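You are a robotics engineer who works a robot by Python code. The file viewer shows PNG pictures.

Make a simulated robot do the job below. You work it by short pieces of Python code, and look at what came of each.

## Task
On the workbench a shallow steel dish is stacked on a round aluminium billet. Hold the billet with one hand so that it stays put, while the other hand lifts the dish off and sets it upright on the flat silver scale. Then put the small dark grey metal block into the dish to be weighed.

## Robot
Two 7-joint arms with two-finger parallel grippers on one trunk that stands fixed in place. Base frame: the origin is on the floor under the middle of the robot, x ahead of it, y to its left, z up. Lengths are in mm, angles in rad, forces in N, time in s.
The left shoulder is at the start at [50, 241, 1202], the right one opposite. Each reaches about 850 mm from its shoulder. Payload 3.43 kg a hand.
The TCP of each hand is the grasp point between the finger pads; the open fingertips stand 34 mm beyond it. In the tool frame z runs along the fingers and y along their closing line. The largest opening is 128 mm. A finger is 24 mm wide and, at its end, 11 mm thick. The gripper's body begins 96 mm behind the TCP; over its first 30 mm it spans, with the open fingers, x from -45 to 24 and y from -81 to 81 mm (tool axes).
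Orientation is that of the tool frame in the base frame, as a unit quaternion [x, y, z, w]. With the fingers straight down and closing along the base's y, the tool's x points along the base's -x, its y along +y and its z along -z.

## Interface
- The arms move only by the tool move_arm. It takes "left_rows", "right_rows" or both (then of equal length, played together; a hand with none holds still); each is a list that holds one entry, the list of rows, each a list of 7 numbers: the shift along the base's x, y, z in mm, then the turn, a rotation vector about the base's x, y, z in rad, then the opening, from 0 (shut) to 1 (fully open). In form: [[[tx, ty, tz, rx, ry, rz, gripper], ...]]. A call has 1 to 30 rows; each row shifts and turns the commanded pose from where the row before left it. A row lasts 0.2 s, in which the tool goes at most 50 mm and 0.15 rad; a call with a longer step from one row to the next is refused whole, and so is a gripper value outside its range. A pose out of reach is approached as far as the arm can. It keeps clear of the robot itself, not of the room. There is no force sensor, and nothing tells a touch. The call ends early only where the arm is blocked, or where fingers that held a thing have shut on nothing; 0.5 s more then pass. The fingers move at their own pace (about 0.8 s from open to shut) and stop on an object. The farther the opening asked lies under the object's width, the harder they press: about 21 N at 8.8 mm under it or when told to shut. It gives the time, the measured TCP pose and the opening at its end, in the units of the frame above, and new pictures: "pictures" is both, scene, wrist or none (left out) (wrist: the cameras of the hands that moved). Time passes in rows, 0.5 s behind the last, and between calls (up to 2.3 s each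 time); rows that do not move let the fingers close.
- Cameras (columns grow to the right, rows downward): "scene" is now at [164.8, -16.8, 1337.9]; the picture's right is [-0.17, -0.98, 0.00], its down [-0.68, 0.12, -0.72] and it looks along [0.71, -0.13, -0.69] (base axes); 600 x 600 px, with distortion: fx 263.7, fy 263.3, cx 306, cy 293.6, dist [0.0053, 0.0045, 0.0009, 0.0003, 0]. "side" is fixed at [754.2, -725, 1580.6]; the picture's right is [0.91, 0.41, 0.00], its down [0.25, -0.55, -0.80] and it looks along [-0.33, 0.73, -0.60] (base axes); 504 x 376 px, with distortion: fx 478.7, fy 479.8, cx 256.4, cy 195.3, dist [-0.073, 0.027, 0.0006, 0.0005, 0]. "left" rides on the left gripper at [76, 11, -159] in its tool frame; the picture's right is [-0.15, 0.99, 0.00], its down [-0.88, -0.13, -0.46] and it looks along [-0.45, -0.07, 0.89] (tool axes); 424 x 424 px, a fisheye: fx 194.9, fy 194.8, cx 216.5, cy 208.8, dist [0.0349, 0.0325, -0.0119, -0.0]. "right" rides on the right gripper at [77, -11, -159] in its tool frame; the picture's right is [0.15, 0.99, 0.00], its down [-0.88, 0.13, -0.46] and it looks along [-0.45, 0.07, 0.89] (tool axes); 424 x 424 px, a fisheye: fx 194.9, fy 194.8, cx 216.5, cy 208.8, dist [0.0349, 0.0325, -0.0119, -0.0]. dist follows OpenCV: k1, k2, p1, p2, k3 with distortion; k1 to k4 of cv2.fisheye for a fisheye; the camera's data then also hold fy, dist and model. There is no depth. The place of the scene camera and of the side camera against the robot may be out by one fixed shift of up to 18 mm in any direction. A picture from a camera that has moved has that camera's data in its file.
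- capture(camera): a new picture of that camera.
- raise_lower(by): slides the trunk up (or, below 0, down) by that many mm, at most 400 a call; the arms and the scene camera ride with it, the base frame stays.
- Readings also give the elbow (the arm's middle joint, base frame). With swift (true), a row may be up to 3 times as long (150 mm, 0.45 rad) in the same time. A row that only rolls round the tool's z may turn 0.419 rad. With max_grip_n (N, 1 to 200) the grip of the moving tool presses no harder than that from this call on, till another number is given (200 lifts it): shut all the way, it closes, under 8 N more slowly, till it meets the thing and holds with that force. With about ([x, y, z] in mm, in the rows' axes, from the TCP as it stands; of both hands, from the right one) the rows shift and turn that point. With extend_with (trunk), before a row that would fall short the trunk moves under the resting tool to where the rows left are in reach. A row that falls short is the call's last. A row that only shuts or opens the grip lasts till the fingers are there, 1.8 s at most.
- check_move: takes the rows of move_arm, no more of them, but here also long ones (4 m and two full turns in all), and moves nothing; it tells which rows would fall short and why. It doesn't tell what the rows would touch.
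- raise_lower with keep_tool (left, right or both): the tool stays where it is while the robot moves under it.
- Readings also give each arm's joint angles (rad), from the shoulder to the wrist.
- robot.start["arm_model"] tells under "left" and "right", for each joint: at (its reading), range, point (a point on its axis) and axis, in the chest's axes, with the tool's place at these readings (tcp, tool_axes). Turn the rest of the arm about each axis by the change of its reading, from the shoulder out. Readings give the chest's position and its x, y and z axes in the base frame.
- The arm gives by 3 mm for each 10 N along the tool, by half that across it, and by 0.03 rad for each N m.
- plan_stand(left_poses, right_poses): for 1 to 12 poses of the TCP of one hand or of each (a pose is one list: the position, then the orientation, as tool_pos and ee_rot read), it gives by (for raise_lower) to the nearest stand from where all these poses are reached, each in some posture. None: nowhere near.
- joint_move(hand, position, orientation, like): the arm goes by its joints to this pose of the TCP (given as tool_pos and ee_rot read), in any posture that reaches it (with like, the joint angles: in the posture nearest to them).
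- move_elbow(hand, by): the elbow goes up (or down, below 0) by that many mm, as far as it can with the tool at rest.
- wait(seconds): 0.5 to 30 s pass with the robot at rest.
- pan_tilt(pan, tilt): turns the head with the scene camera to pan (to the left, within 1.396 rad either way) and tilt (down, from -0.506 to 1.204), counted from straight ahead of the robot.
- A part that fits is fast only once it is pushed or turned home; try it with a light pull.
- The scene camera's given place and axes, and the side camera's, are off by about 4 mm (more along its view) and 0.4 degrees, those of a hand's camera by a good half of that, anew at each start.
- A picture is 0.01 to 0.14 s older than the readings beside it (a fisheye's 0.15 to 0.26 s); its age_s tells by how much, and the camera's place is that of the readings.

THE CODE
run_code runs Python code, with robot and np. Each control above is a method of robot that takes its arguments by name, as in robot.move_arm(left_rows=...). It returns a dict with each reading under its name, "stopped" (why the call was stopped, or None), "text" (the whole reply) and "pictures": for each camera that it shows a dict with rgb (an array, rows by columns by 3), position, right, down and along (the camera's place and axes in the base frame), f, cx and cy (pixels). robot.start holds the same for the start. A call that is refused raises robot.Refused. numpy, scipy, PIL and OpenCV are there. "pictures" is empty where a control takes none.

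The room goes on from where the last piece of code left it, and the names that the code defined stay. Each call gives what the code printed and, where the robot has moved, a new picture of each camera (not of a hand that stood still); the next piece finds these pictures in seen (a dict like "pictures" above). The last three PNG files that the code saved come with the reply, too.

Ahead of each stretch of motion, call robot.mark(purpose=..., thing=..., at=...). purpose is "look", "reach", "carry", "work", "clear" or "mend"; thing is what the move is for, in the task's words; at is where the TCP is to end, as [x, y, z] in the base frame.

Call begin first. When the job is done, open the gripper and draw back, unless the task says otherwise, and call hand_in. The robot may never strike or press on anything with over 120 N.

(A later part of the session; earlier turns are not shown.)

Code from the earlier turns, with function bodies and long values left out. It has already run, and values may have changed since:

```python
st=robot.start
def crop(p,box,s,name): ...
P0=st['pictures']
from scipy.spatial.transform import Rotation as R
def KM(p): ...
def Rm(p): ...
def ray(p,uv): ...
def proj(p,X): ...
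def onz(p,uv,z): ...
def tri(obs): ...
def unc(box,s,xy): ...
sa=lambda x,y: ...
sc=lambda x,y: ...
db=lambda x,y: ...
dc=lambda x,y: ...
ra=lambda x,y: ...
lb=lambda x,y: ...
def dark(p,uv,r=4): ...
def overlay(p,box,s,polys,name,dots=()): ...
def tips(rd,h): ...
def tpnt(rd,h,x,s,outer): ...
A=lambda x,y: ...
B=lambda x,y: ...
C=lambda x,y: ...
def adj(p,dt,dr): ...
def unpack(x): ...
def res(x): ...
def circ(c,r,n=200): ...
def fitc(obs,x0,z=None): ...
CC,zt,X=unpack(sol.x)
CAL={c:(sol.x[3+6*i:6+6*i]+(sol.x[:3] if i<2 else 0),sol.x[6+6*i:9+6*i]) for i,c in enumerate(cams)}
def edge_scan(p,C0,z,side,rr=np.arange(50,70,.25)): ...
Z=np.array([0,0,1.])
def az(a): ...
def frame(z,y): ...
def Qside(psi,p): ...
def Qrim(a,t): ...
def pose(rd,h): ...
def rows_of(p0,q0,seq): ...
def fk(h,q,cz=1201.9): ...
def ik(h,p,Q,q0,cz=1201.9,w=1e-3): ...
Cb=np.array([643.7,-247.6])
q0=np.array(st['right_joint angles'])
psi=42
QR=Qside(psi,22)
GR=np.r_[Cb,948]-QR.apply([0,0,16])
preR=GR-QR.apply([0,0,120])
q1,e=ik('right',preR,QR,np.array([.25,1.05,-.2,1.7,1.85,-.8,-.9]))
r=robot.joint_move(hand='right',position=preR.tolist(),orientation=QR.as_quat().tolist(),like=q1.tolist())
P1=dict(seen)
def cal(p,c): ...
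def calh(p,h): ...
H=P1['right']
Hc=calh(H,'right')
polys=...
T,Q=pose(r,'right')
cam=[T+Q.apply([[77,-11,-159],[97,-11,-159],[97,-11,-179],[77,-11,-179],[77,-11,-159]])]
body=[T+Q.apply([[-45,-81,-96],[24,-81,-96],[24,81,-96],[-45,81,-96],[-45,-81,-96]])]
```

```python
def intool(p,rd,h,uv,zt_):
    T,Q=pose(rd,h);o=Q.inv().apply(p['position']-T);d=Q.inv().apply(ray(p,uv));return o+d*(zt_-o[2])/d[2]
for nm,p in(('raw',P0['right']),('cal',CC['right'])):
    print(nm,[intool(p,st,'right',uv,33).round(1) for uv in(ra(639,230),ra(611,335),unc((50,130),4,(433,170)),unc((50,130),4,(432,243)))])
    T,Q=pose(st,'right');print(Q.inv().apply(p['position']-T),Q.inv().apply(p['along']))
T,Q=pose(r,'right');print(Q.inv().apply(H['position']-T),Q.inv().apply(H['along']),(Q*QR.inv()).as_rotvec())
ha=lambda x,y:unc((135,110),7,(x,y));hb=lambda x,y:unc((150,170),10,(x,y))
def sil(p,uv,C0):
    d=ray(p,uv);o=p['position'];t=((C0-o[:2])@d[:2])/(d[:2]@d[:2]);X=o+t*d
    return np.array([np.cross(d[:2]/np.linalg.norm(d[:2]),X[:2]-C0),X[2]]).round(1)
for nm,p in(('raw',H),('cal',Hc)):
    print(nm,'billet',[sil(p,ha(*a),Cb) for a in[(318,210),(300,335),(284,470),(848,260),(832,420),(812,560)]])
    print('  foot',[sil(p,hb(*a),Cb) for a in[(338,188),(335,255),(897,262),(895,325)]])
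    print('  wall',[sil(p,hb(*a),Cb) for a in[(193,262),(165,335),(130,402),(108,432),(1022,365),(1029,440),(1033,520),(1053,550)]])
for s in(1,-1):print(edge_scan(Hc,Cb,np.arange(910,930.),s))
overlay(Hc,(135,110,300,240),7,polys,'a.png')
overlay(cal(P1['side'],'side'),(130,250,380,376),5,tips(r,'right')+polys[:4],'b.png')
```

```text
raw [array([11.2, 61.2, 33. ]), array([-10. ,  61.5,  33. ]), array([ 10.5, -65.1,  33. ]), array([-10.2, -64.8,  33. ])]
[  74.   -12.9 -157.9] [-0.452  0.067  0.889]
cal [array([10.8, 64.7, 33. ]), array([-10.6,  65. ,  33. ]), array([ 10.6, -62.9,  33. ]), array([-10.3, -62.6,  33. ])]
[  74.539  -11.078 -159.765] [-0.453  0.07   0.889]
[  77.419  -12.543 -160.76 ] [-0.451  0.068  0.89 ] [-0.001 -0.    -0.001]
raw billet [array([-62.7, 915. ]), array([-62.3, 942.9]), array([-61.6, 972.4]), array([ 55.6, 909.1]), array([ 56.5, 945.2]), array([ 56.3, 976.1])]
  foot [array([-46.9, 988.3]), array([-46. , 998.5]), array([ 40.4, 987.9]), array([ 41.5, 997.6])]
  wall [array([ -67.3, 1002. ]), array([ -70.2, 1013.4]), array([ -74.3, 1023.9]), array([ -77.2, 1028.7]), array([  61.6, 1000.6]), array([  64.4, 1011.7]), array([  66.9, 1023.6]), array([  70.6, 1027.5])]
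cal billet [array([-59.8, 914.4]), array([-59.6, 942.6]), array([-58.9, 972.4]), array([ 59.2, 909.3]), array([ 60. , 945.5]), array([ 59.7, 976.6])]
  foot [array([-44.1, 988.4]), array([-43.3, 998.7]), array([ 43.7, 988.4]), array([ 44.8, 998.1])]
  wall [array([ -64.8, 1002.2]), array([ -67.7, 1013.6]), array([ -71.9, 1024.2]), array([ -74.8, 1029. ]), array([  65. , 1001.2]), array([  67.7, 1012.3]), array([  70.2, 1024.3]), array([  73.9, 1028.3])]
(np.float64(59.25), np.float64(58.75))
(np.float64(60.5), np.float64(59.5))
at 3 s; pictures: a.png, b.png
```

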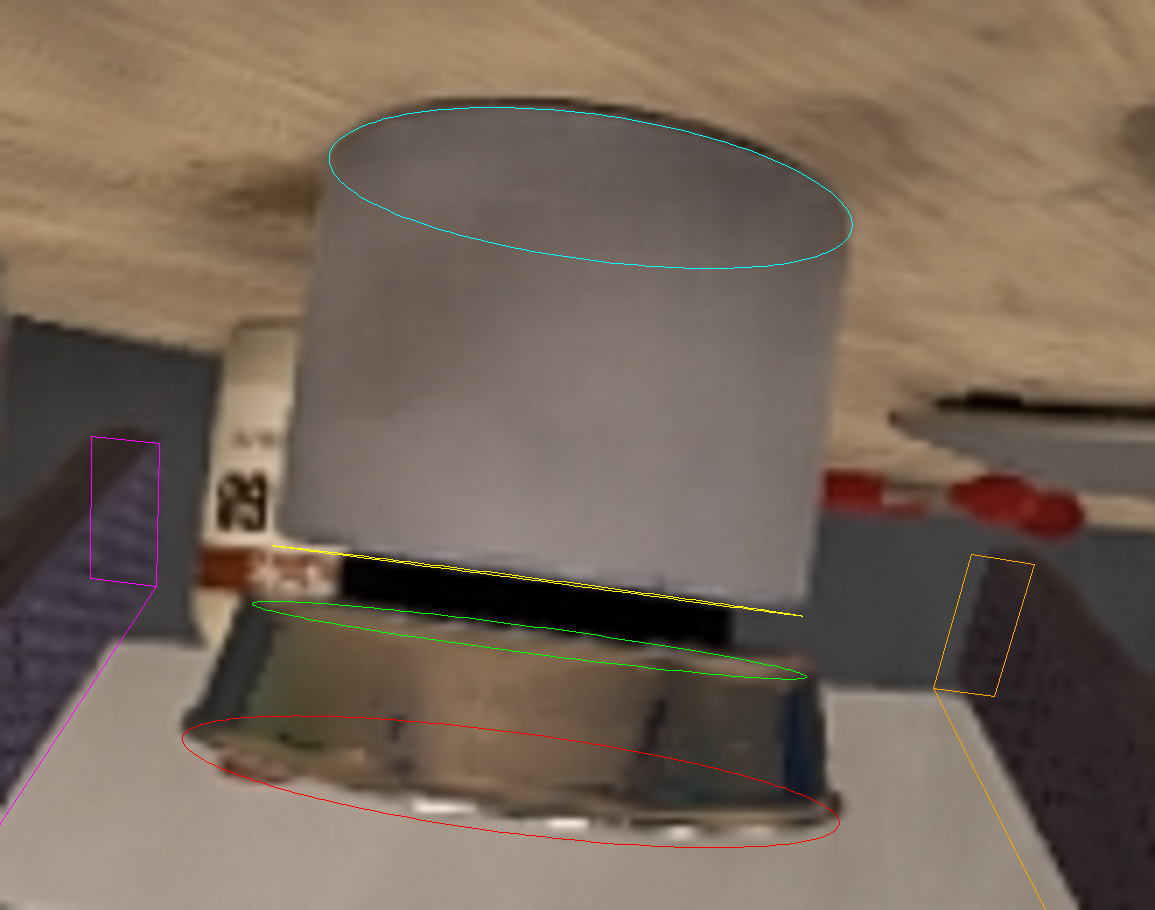

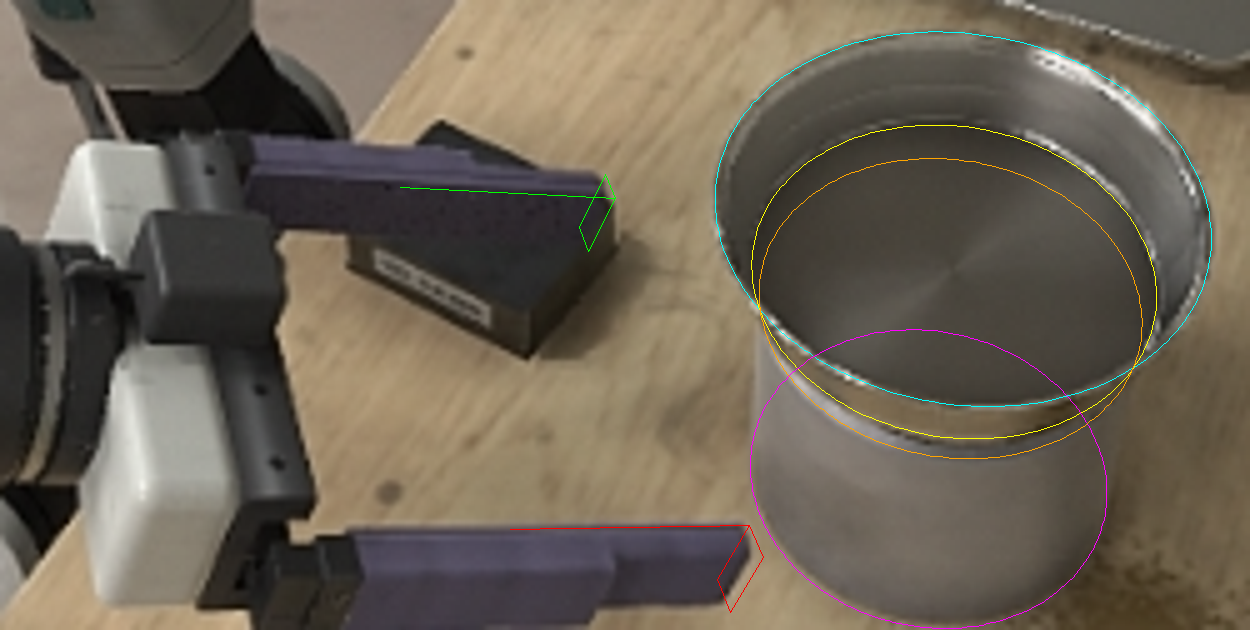

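```python
def Qrim2(a,t,tau):
    z=(-az(a)*np.sin(np.radians(t))-Z*np.cos(np.radians(t)))*np.cos(np.radians(tau))+az(a-90)*np.sin(np.radians(tau))
    return frame(z,az(a)*np.cos(np.radians(t))-Z*np.sin(np.radians(t)))
def ease(n): 
    s=np.arange(1,n+1)/n;return .25*s+.75*(3*s**2-2*s**3)
def bez(P,s):
    P=[np.array(p,float) for p in P]
    while len(P)>1:P=[a+(b-a)*s for a,b in zip(P,P[1:])]
    return P[0]
def slerp(a,b,s): return R.from_rotvec((b*a.inv()).as_rotvec()*np.clip(s,0,1))*a
def path(P,qa,qb,ga,gb,n): return [(bez(P,s),slerp(qa,qb,s),ga+(gb-ga)*s) for s in ease(n)]
pL,qL=pose(r,'left')
for a,t,tau in[(100,20,24),(100,20,27),(100,20,30),(95,20,27),(105,20,28),(90,20,28),(100,21,27)]:
    QL=Qrim2(a,t,tau);W=np.r_[Cb,1028]+az(a)*71.5;GL=W-QL.apply([0,0,12]);preL=GL-QL.apply([0,0,60])
    seq=path([pL,preL-QL.apply([0,0,80]),preL],qL,QL,1,.25,13)+path([preL,GL],QL,QL,.25,.25,5)+path([GL,GL+Z*30],QL,QL,0,0,3)
    wr=GL-QL.apply([0,0,236])
    print(a,t,tau,GL.round(),wr.round(),np.linalg.norm(wr-[50,241,1202]).round(),robot.check_move(left_rows=rows_of(pL,qL,seq))['text'][:200])
```

```text
100 20 24 [ 626. -174. 1038.] [ 518. -118. 1241.] 592.0 left hand would fall short: row 17, 21 (row 17: the arm would meet the robot's body; short by 14.0 mm and 0.0 rad; no clear posture reaches the last pose from here; it does with the tool turned by [-0
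100 20 27 [ 625. -175. 1038.] [ 507. -122. 1236.] 585.0 left hand would fall short: row 19, 20, 21 (row 19: the arm would meet the robot's body; short by 9.0 mm and 0.0 rad; no clear posture reaches the last pose from here; it does with the tool turned by 
100 20 30 [ 625. -175. 1038.] [ 496. -126. 1230.] 579.0 every row is in reach
95 20 27 [ 632. -173. 1038.] [ 519. -111. 1236.] 587.0 every row is in reach
105 20 28 [ 619. -176. 1038.] [ 493. -136. 1234.] 583.0 left hand would fall short: row 17, 18, 19, 20, 21 (row 17: the arm would meet the robot's body; short by 7.0 mm and 0.0 rad; no clear posture reaches the last pose from here; it does with the tool tu
90 20 28 [ 638. -172. 1038.] [ 527. -101. 1234.] 588.0 every row is in reach
100 21 27 [ 625. -174. 1038.] [ 507. -119. 1234.] 582.0 every row is in reach
at 3 s; pictures: scene, side
```

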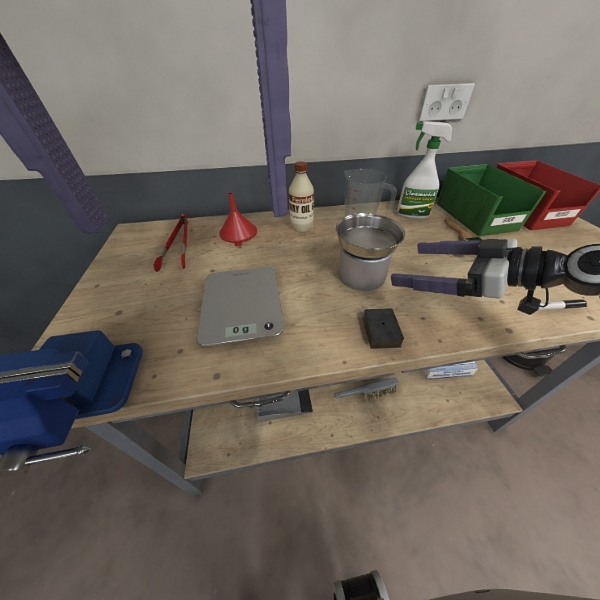

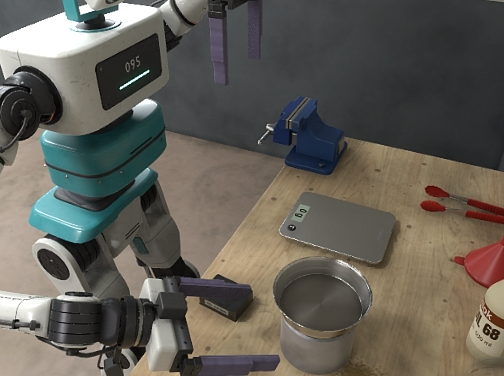

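```python
GR=np.r_[Cb,948]-QR.apply([0,0,16])+QR.apply([0,-1.2,0])
seq=path([preR,preR+QR.apply([0,-1.2,40]),GR],QR,QR,1,1,8)
rows=rows_of(preR,QR,seq);c=robot.check_move(right_rows=rows)['text'];print(c)
assert c.startswith('every')
robot.mark(purpose='reach',thing='round aluminium billet',at=GR.round(1).tolist())
r=robot.move_arm(right_rows=rows);print(GR,r['text'])
```

```text
every row is in reach
[ 633.478 -258.418  953.994] t: 5.2
left_tool_pos: [371.8, 33.5, 1263.3]
left_ee_rot: [-0.001, 1.0, -0.001, 0.0]
left_gripper_width: 128.1
left_joint angles: [2.239, 0.264, -1.463, 1.445, -0.935, 1.894, -1.813]
left_elbow: [288.7, 305.1, 1388.9]
right_tool_pos: [634.1, -259.3, 954.0]
right_ee_rot: [-0.297, 0.775, 0.2, 0.522]
right_gripper_width: 127.7
right_joint angles: [0.501, 0.764, -0.382, 1.475, 1.604, -0.749, -0.817]
right_elbow: [177.8, -448.3, 1006.5]
right joints allow a turn about the tool's z of: [3.84, -2.094]
trunk travel left (down, up): [-373.0, 28.0]
chest position: [-0.7, -0.4, 1201.4]
chest axes: [[1.0, 0.0, 0.0001], [0.0, 1.0, 0.0], [-0.0001, 0.0, 1.0]]
head pan, tilt: [-0.175, 0.763]
at 5 s; pictures: scene, right, side
```

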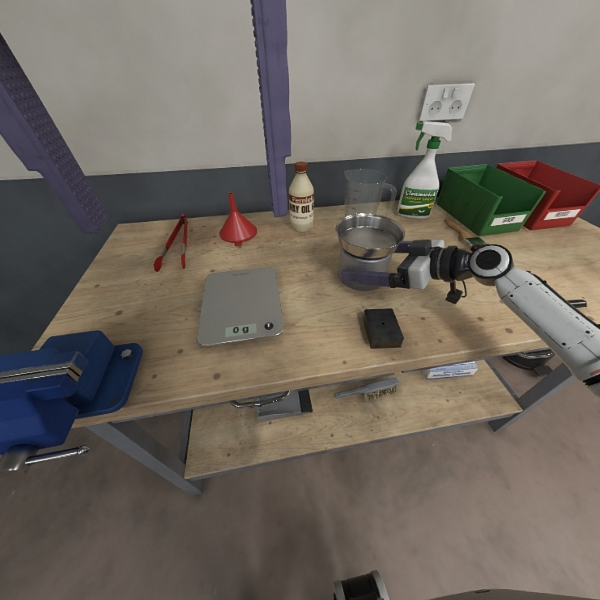

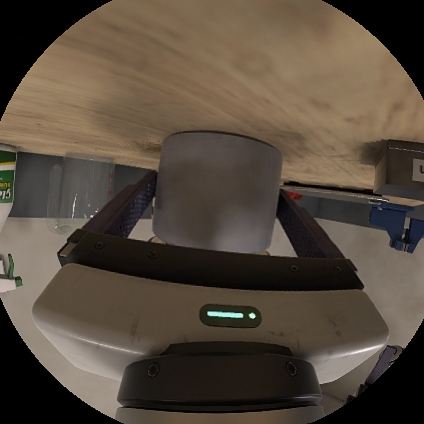

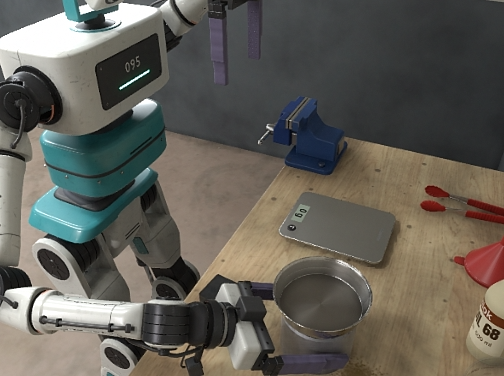

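```python
robot.mark(purpose='work',thing='round aluminium billet (hold it)',at=GR.round(1).tolist())
r=robot.move_arm(right_rows=[[[0,0,0,0,0,0,0.82]]]);print(r['right_tool_pos'],r['right_gripper_width'],r['stopped'])
aL=91;QL=Qrim2(aL,20,29);W=np.r_[Cb,1028]+az(aL)*71.5;GL=W-QL.apply([0,0,12]);preL=GL-QL.apply([0,0,55])
pL,qL=pose(r,'left')
seq=path([pL,preL-QL.apply([0,0,80]),preL],qL,QL,1,.25,12)
rows=rows_of(pL,qL,seq);c=robot.check_move(left_rows=rows_of(pL,qL,seq+path([preL,GL],QL,QL,.25,.25,4)))['text'];print(c)
assert c.startswith('every') and 112<r['right_gripper_width']<123
robot.mark(purpose='reach',thing='shallow steel dish',at=GL.round(1).tolist())
r=robot.move_arm(left_rows=rows);print(preL,QL.as_quat(),r['text'])
```

```text
[634.3, -259.8, 953.8] 119.7 None
every row is in reach
[ 609.625 -156.639 1083.066] [-0.052  0.953 -0.166  0.248] t: 8.8
left_tool_pos: [609.8, -155.6, 1080.1]
left_ee_rot: [-0.05, 0.953, -0.167, 0.246]
left_gripper_width: 31.6
left_joint angles: [1.874, -0.166, -1.819, 0.976, -1.515, 1.0, -1.829]
left_elbow: [338.9, 170.4, 1288.0]
right_tool_pos: [634.1, -259.7, 953.8]
right_ee_rot: [-0.297, 0.775, 0.2, 0.522]
right_gripper_width: 119.7
right_joint angles: [0.499, 0.764, -0.382, 1.475, 1.604, -0.747, -0.817]
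right_elbow: [175.6, -452.7, 1008.2]
left joints allow a turn about the tool's z of: [1.047, -4.887]
trunk travel left (down, up): [-373.0, 28.0]
chest position: [-0.6, -0.3, 1202.0]
chest axes: [[1.0, 0.0, 0.0], [0.0, 1.0, -0.0001], [0.0, 0.0001, 1.0]]
head pan, tilt: [-0.175, 0.763]
at 9 s; pictures: scene, right, left, side
```

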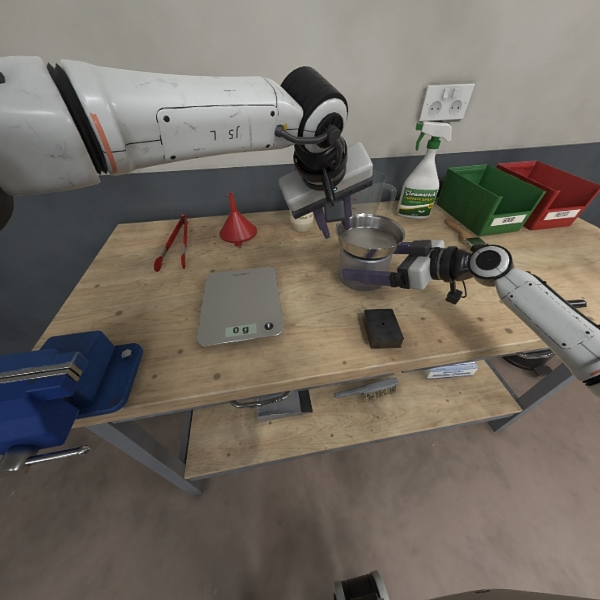

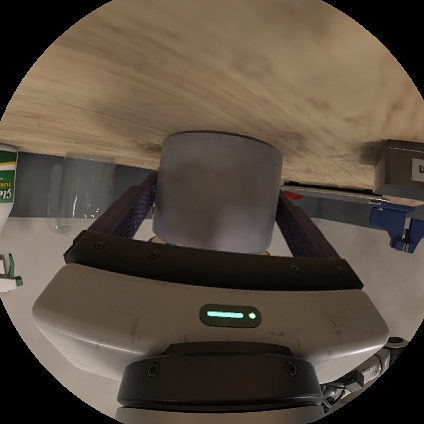

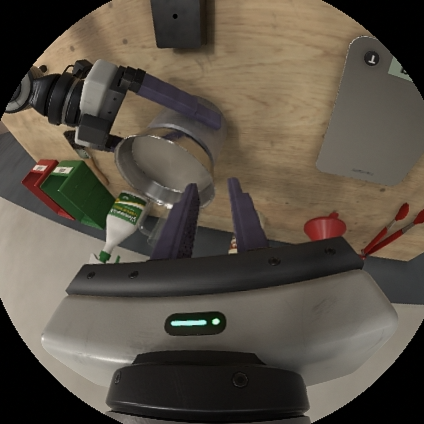

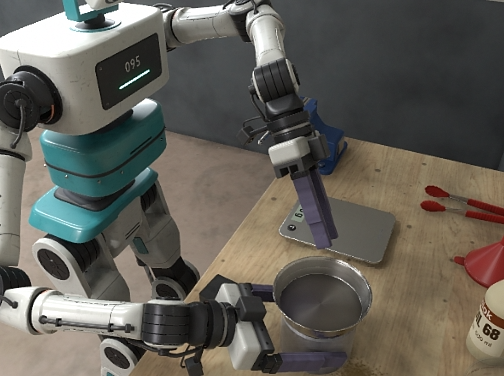

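```python
P2=dict(seen);r2=r
polys=[circ(np.r_[Cb,1029],74.3),circ(np.r_[Cb,1000.5],63)]+tips(r,'left')
Hl=P2['left'];T,Q=pose(r,'left');print(Q.inv().apply(Hl['position']-T),Q.inv().apply(calh(Hl,'left')['position']-T),(Q*QL.inv()).as_rotvec())
overlay(calh(Hl,'left'),(100,100,270,240),7,polys,'a.png')
overlay(cal(P2['scene'],'scene'),(300,190,420,300),8,polys,'b.png')
overlay(cal(P2['side'],'side'),(260,200,390,350),7,polys,'c.png')
```

```text
[  76.698   11.364 -158.696] [  75.64    14.572 -160.243] [-0.001  0.003 -0.005]
at 9 s; pictures: a.png, b.png, c.png
```

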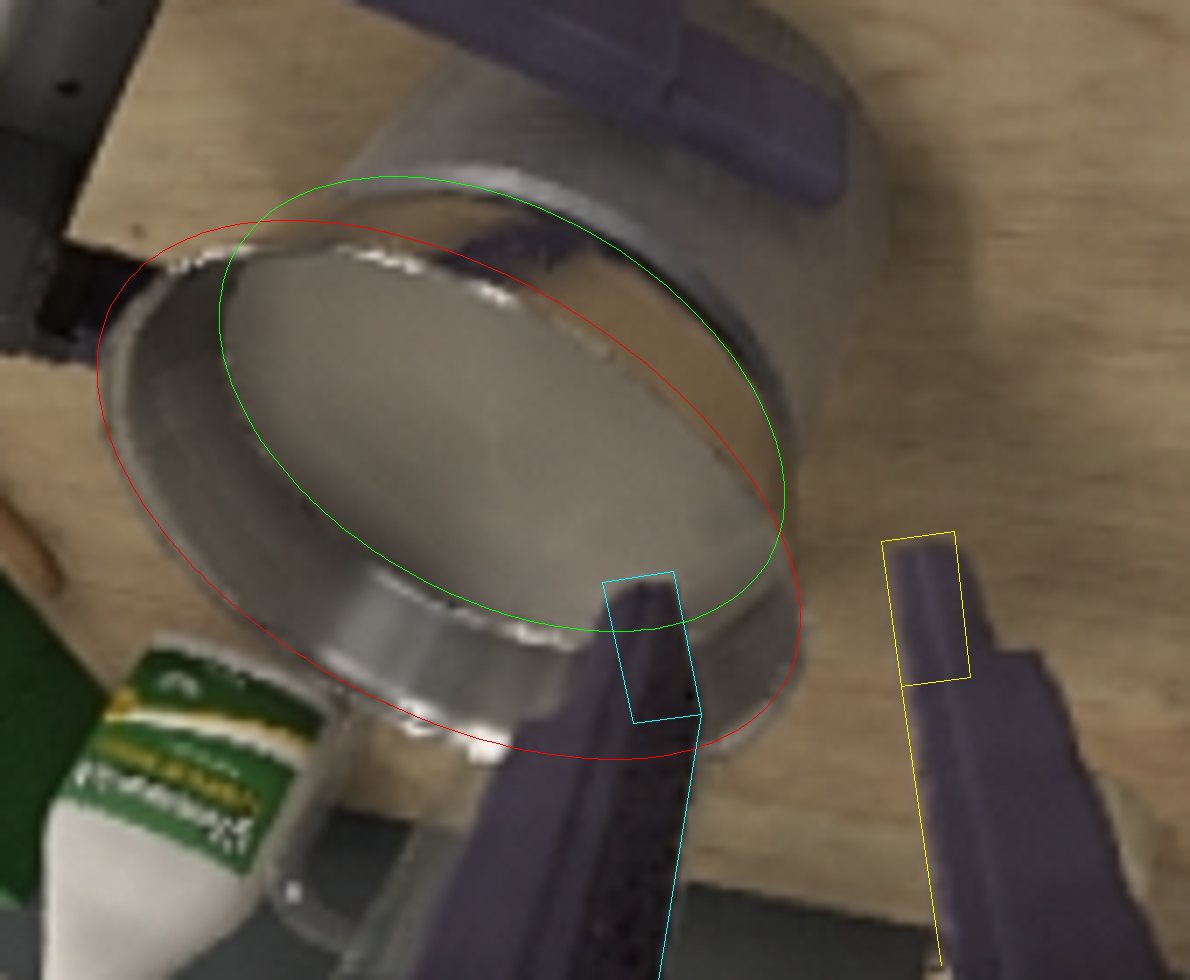

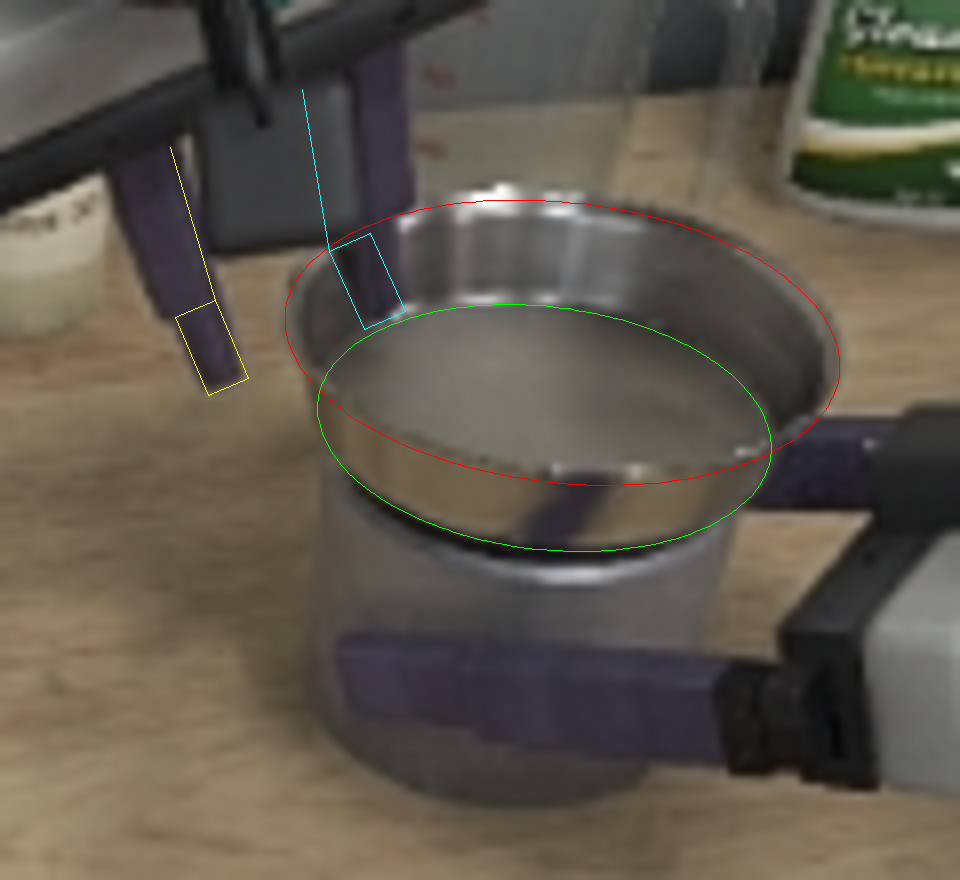

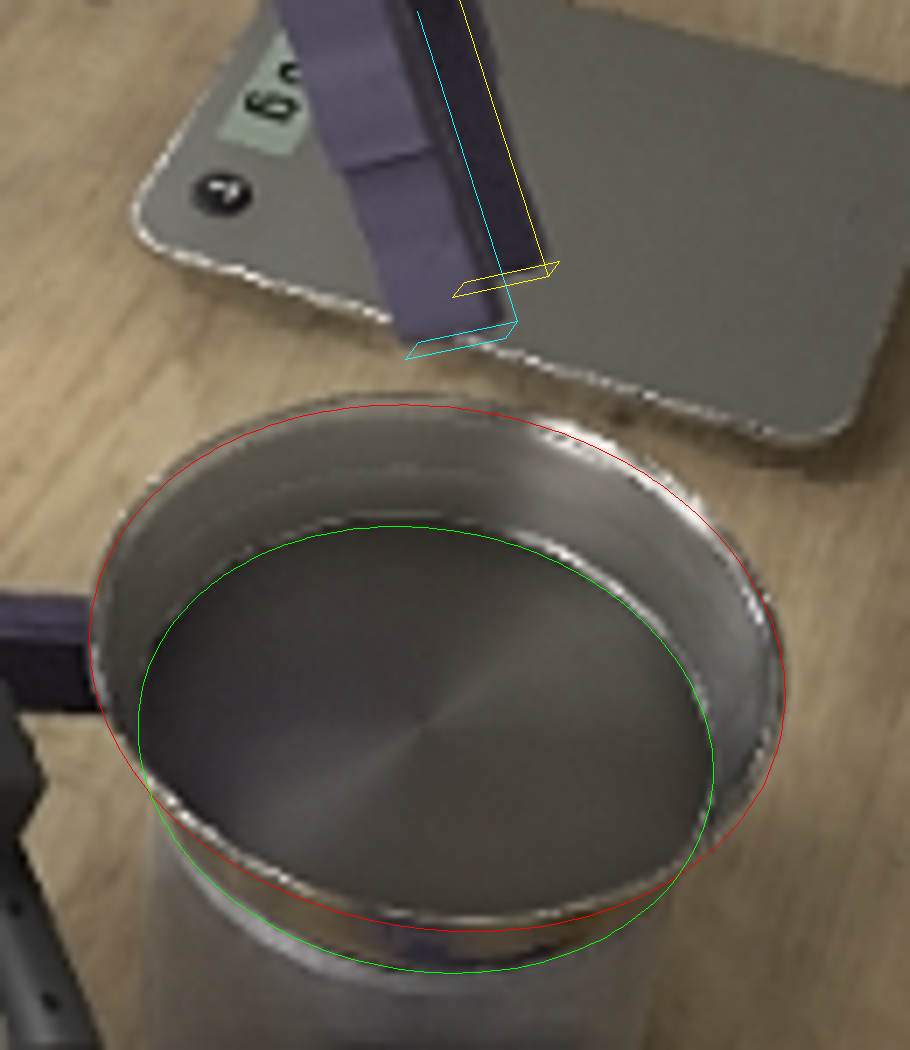

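```python
est=.65*pose(r,'left')[0]+.35*preL
GL=GL+np.array([1,0,.8])
rows=rows_of(est,QL,path([est,GL],QL,QL,.25,.2,5))
robot.mark(purpose='reach',thing='shallow steel dish',at=GL.round(1).tolist())
r=robot.move_arm(left_rows=rows,pictures='both');P3=r['pictures'];r3=r;print(GL,r['left_tool_pos'],r['left_ee_rot'],r['stopped'])
assert r['stopped'] is None and np.linalg.norm(pose(r,'left')[0]-GL)<4
r=robot.move_arm(left_rows=[[[0,0,0,0,0,0,0]]]);print(r['text'])
```

```text
[ 637.573 -172.623 1038.662] [638.3, -172.0, 1038.8] [-0.052, 0.954, -0.166, 0.246] None
t: 11.0
left_tool_pos: [636.1, -173.1, 1038.4]
left_ee_rot: [-0.051, 0.953, -0.165, 0.247]
left_gripper_width: 6.1
left_joint angles: [1.751, -0.295, -1.833, 0.714, -1.517, 0.963, -1.958]
left_elbow: [337.7, 133.1, 1249.5]
right_tool_pos: [633.9, -259.4, 953.8]
right_ee_rot: [-0.297, 0.775, 0.2, 0.522]
right_gripper_width: 119.7
right_joint angles: [0.499, 0.764, -0.382, 1.475, 1.604, -0.747, -0.819]
right_elbow: [176.0, -447.0, 1009.1]
left joints allow a turn about the tool's z of: [1.047, -4.538]
trunk travel left (down, up): [-373.0, 28.0]
chest position: [-0.7, -0.5, 1202.0]
chest axes: [[1.0, 0.0, 0.0001], [0.0, 1.0, 0.0001], [-0.0001, -0.0001, 1.0]]
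head pan, tilt: [-0.175, 0.763]
at 11 s; pictures: scene, left, side
```

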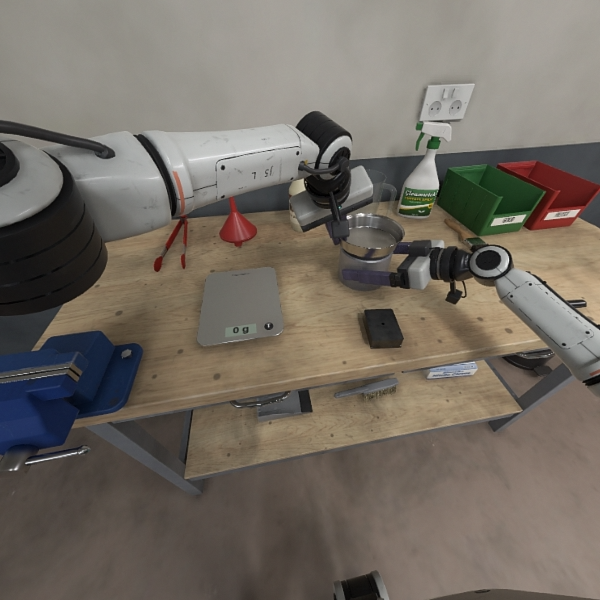

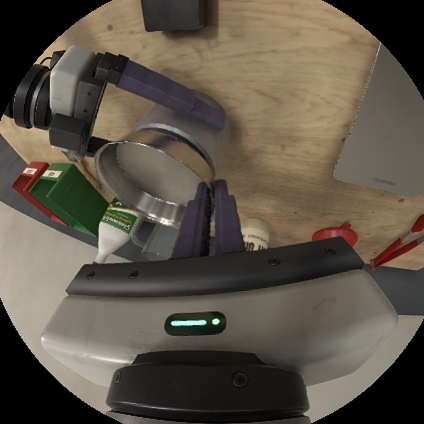

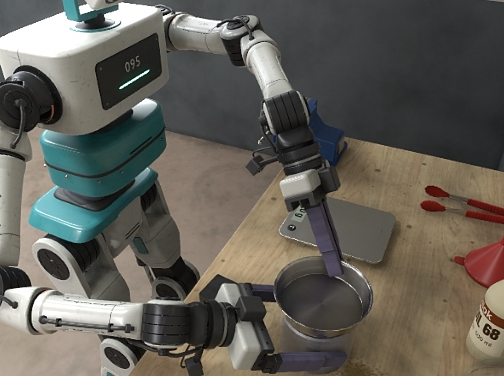

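```python
P4=dict(seen);r4=r
polys=[circ(np.r_[Cb,1031],74.3),circ(np.r_[Cb,1002],63)]+tips(r,'left')
overlay(calh(P4['left'],'left'),(80,100,250,240),7,polys,'a.png')
overlay(cal(P4['scene'],'scene'),(300,190,420,300),8,polys,'b.png')
overlay(cal(P4['side'],'side'),(260,220,390,350),7,polys,'c.png')
```

```text
at 11 s; pictures: a.png, b.png, c.png
```

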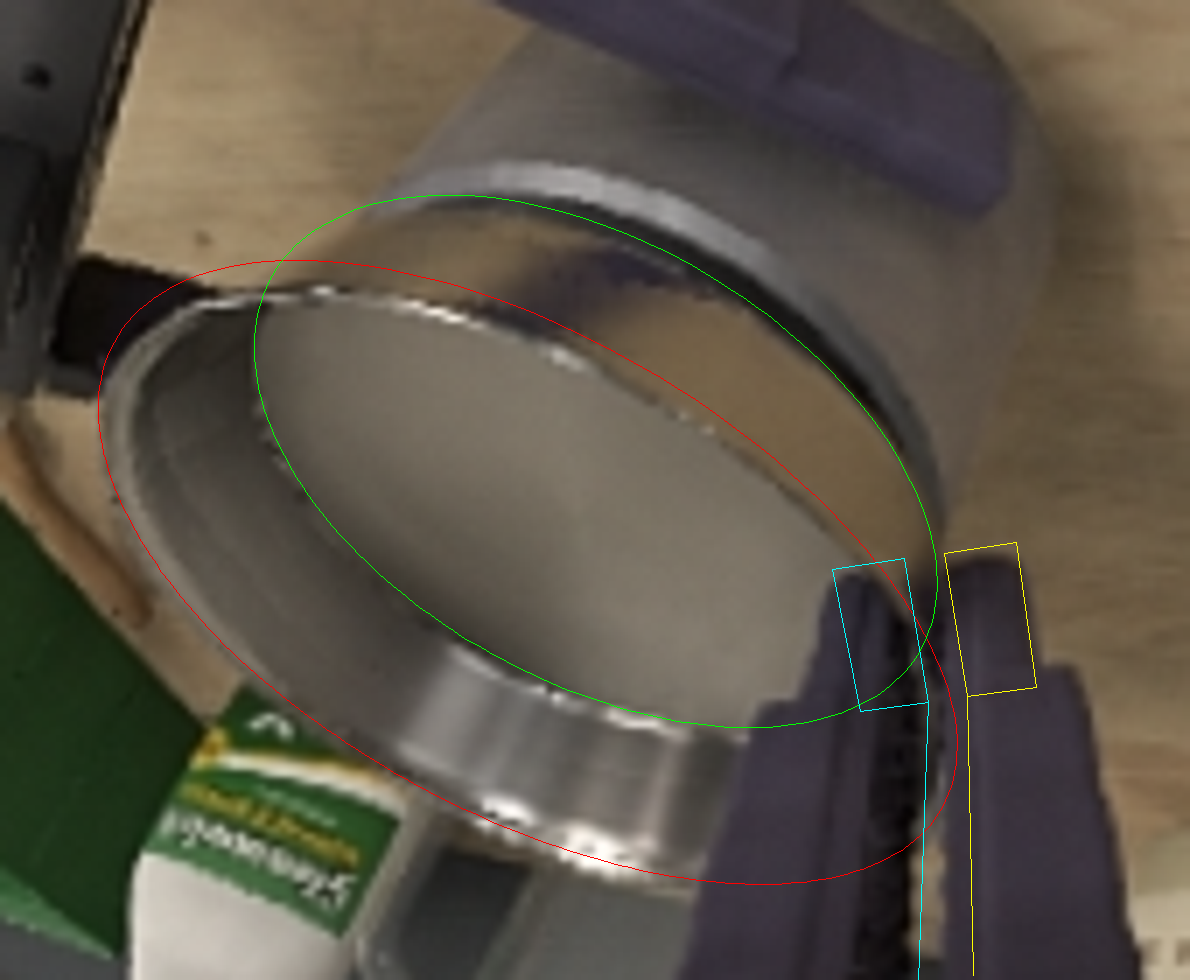

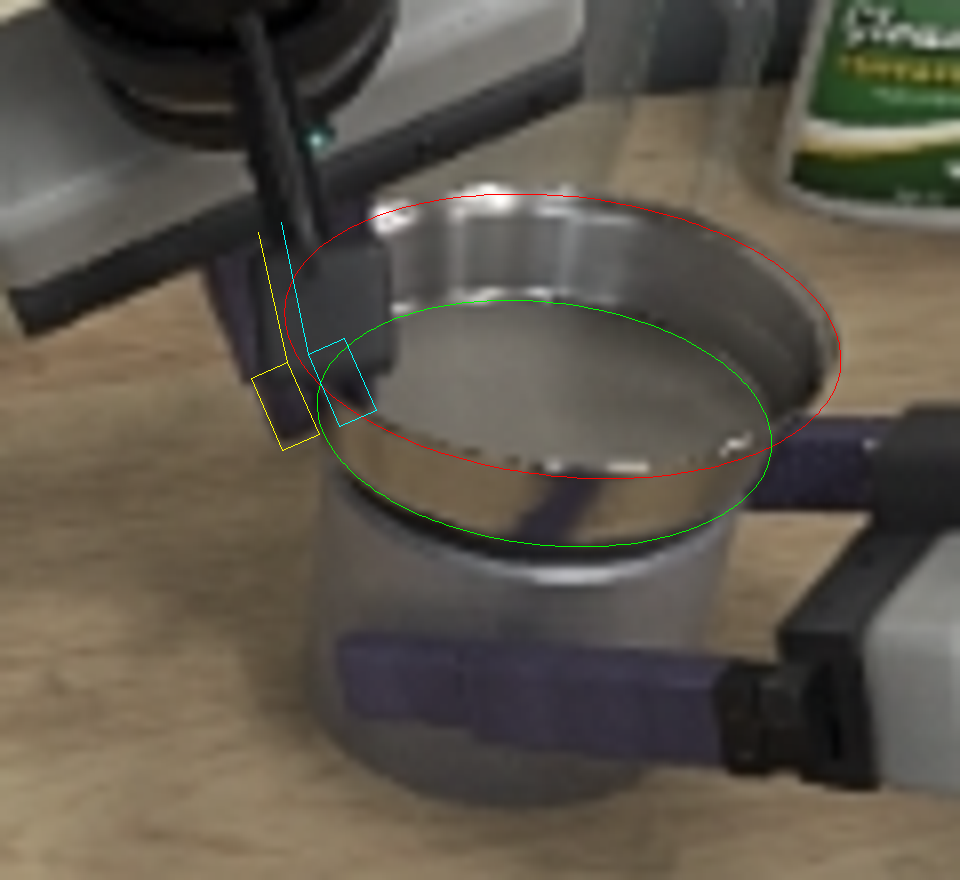

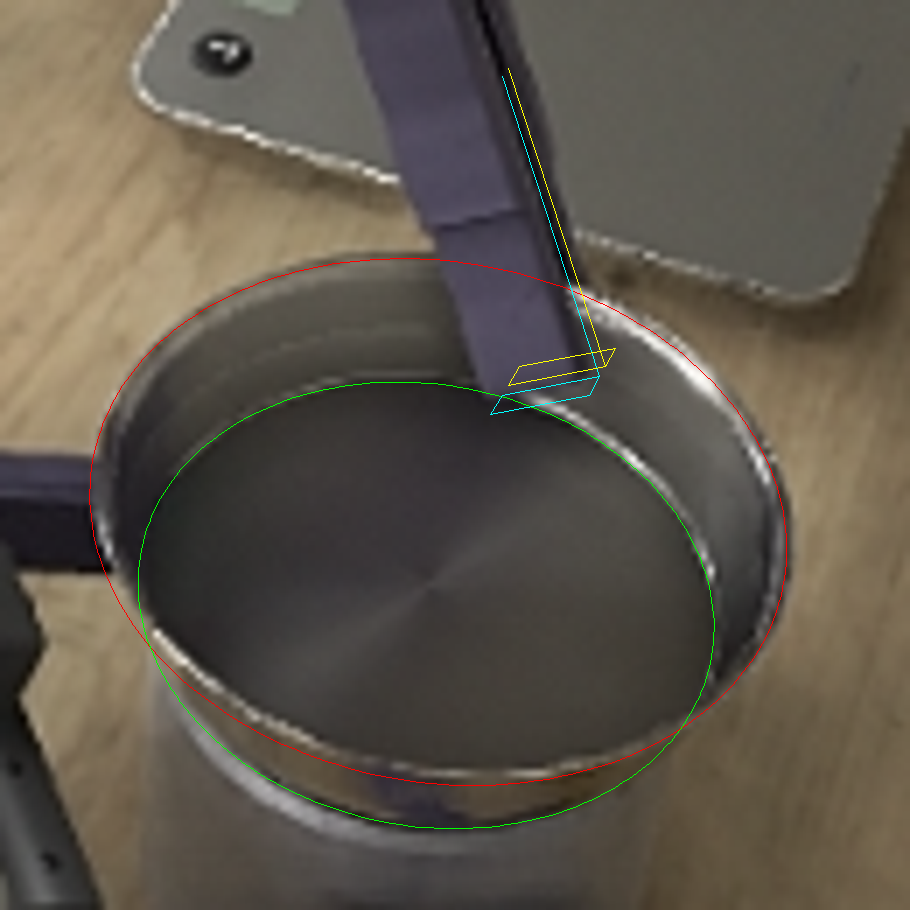

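```python
Cs=np.array([603.,48.]);zsc=920.5
PL=GL+np.r_[Cs-Cb,zsc-988.3]
up=GL+np.array([-3,8,32])
rows=rows_of(GL,QL,path([GL,GL+Z*22,up],QL,QL,0,0,4))
c=robot.check_move(left_rows=rows_of(GL,QL,[(up,QL,0),(PL+Z*60,QL,0),(PL,QL,0)]))['text'];print(c);assert c.startswith('every')
robot.mark(purpose='carry',thing='shallow steel dish',at=PL.round(1).tolist())
r=robot.move_arm(left_rows=rows);print(r['text'])
```

```text
every row is in reach
t: 12.4
left_tool_pos: [633.4, -164.8, 1072.0]
left_ee_rot: [-0.051, 0.953, -0.165, 0.247]
left_gripper_width: 6.0
left_joint angles: [1.813, -0.257, -1.803, 0.766, -1.497, 1.007, -1.953]
left_elbow: [338.9, 144.5, 1267.9]
right_tool_pos: [633.9, -259.4, 953.8]
right_ee_rot: [-0.297, 0.775, 0.2, 0.522]
right_gripper_width: 119.7
right_joint angles: [0.497, 0.764, -0.382, 1.477, 1.604, -0.747, -0.819]
right_elbow: [176.0, -447.0, 1009.1]
left joints allow a turn about the tool's z of: [1.047, -4.887]
trunk travel left (down, up): [-373.0, 28.0]
chest position: [-0.4, -0.5, 1202.0]
chest axes: [[1.0, 0.0, -0.0002], [0.0, 1.0, 0.0001], [0.0002, -0.0001, 1.0]]
head pan, tilt: [-0.175, 0.763]
at 12 s; pictures: scene, left, side
```

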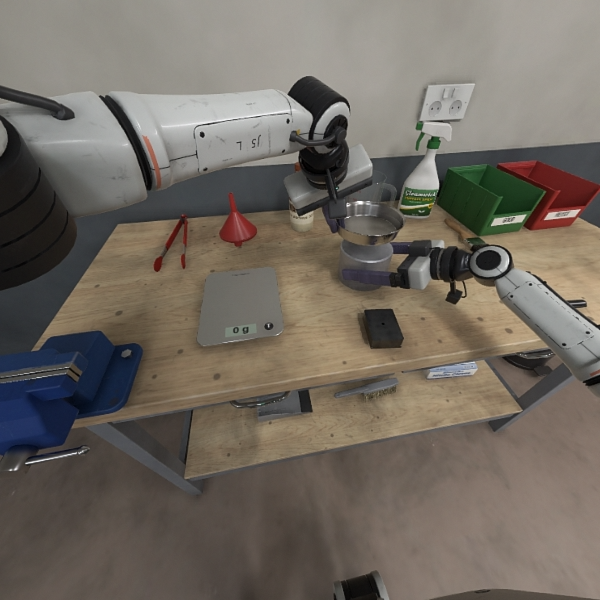

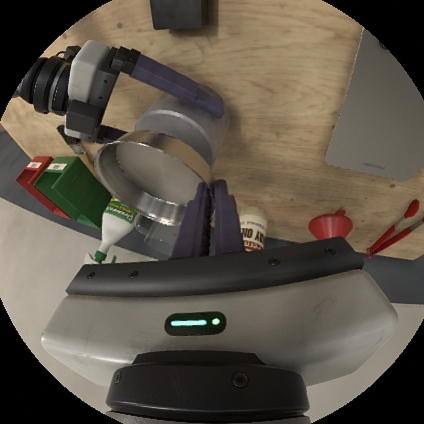

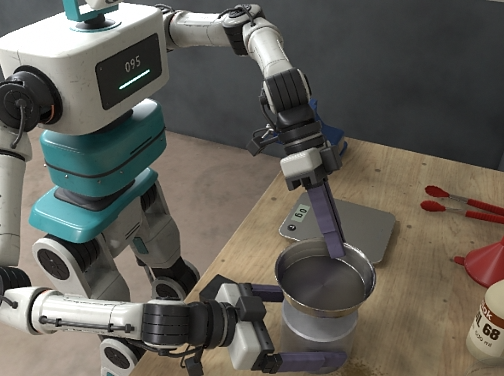

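```python
P5=dict(seen);r5=r
ab=PL+Z*16
rows=rows_of(up,QL,path([up,up+[-12,110,10],PL+[8,-50,95],ab],QL,QL,0,0,13))
print(np.linalg.norm(np.array(rows[0])[:,:3],axis=1).round())
r=robot.move_arm(left_rows=rows);print(ab,r['text'])
```

```text
[11. 18. 25. 30. 33. 34. 34. 32. 29. 25. 20. 15.  9.]
[596.873 122.977 986.862] t: 15.5
left_tool_pos: [595.6, 124.0, 987.2]
left_ee_rot: [-0.051, 0.953, -0.165, 0.247]
left_gripper_width: 6.0
left_joint angles: [1.843, 0.66, -2.009, 1.693, -1.733, 0.754, -1.881]
left_elbow: [298.1, 417.4, 1264.3]
right_tool_pos: [633.9, -259.4, 953.8]
right_ee_rot: [-0.297, 0.775, 0.199, 0.521]
right_gripper_width: 119.7
right_joint angles: [0.497, 0.764, -0.38, 1.473, 1.607, -0.749, -0.824]
right_elbow: [174.2, -453.7, 1009.0]
left joints allow a turn about the tool's z of: [1.047, -5.061]
trunk travel left (down, up): [-373.0, 28.0]
chest position: [-1.1, 0.1, 1202.0]
chest axes: [[1.0, 0.0, -0.0002], [0.0, 1.0, 0.0], [0.0002, 0.0, 1.0]]
head pan, tilt: [-0.175, 0.763]
at 15 s; pictures: scene, left, side
```

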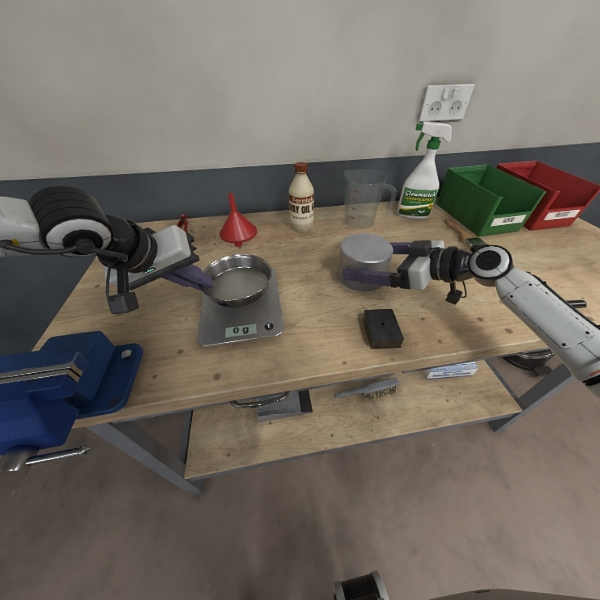

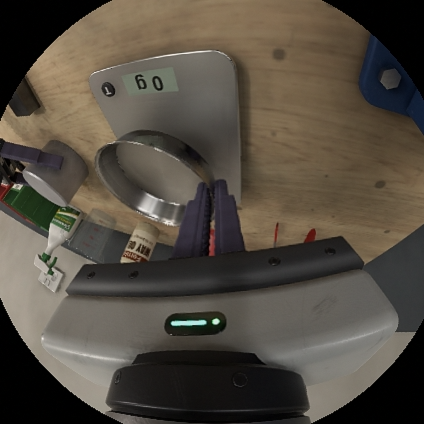

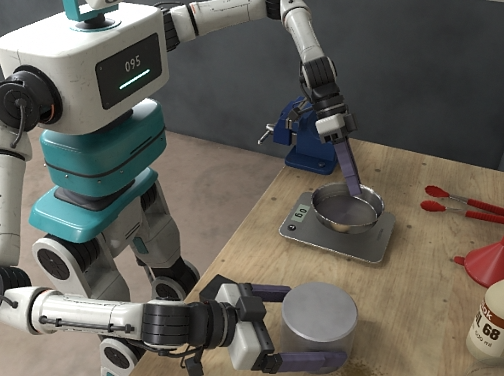

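```python
P6=dict(seen);r6=r
dz=zsc-988.3+16
polys=[circ(np.r_[Cs,1032.5+dz],74),circ(np.r_[Cs,1003+dz],63),circ(np.r_[Cb,988.3],59.5)]+tips(r,'left')
overlay(calh(P6['left'],'left'),(80,40,260,240),5,polys,'a.png',dots=[[506.7,-5.8,920.5],[517.7,78.4,920.5],[518.9,19.4,920.5],[495.1,18.3,920.5],[494.2,78.2,920.5]])
overlay(cal(P6['scene'],'scene'),(180,225,410,355),6,polys,'b.png')
overlay(cal(P6['side'],'side'),(260,160,410,350),6,polys,'c.png')
```

```text
at 15 s; pictures: a.png, b.png, c.png
```

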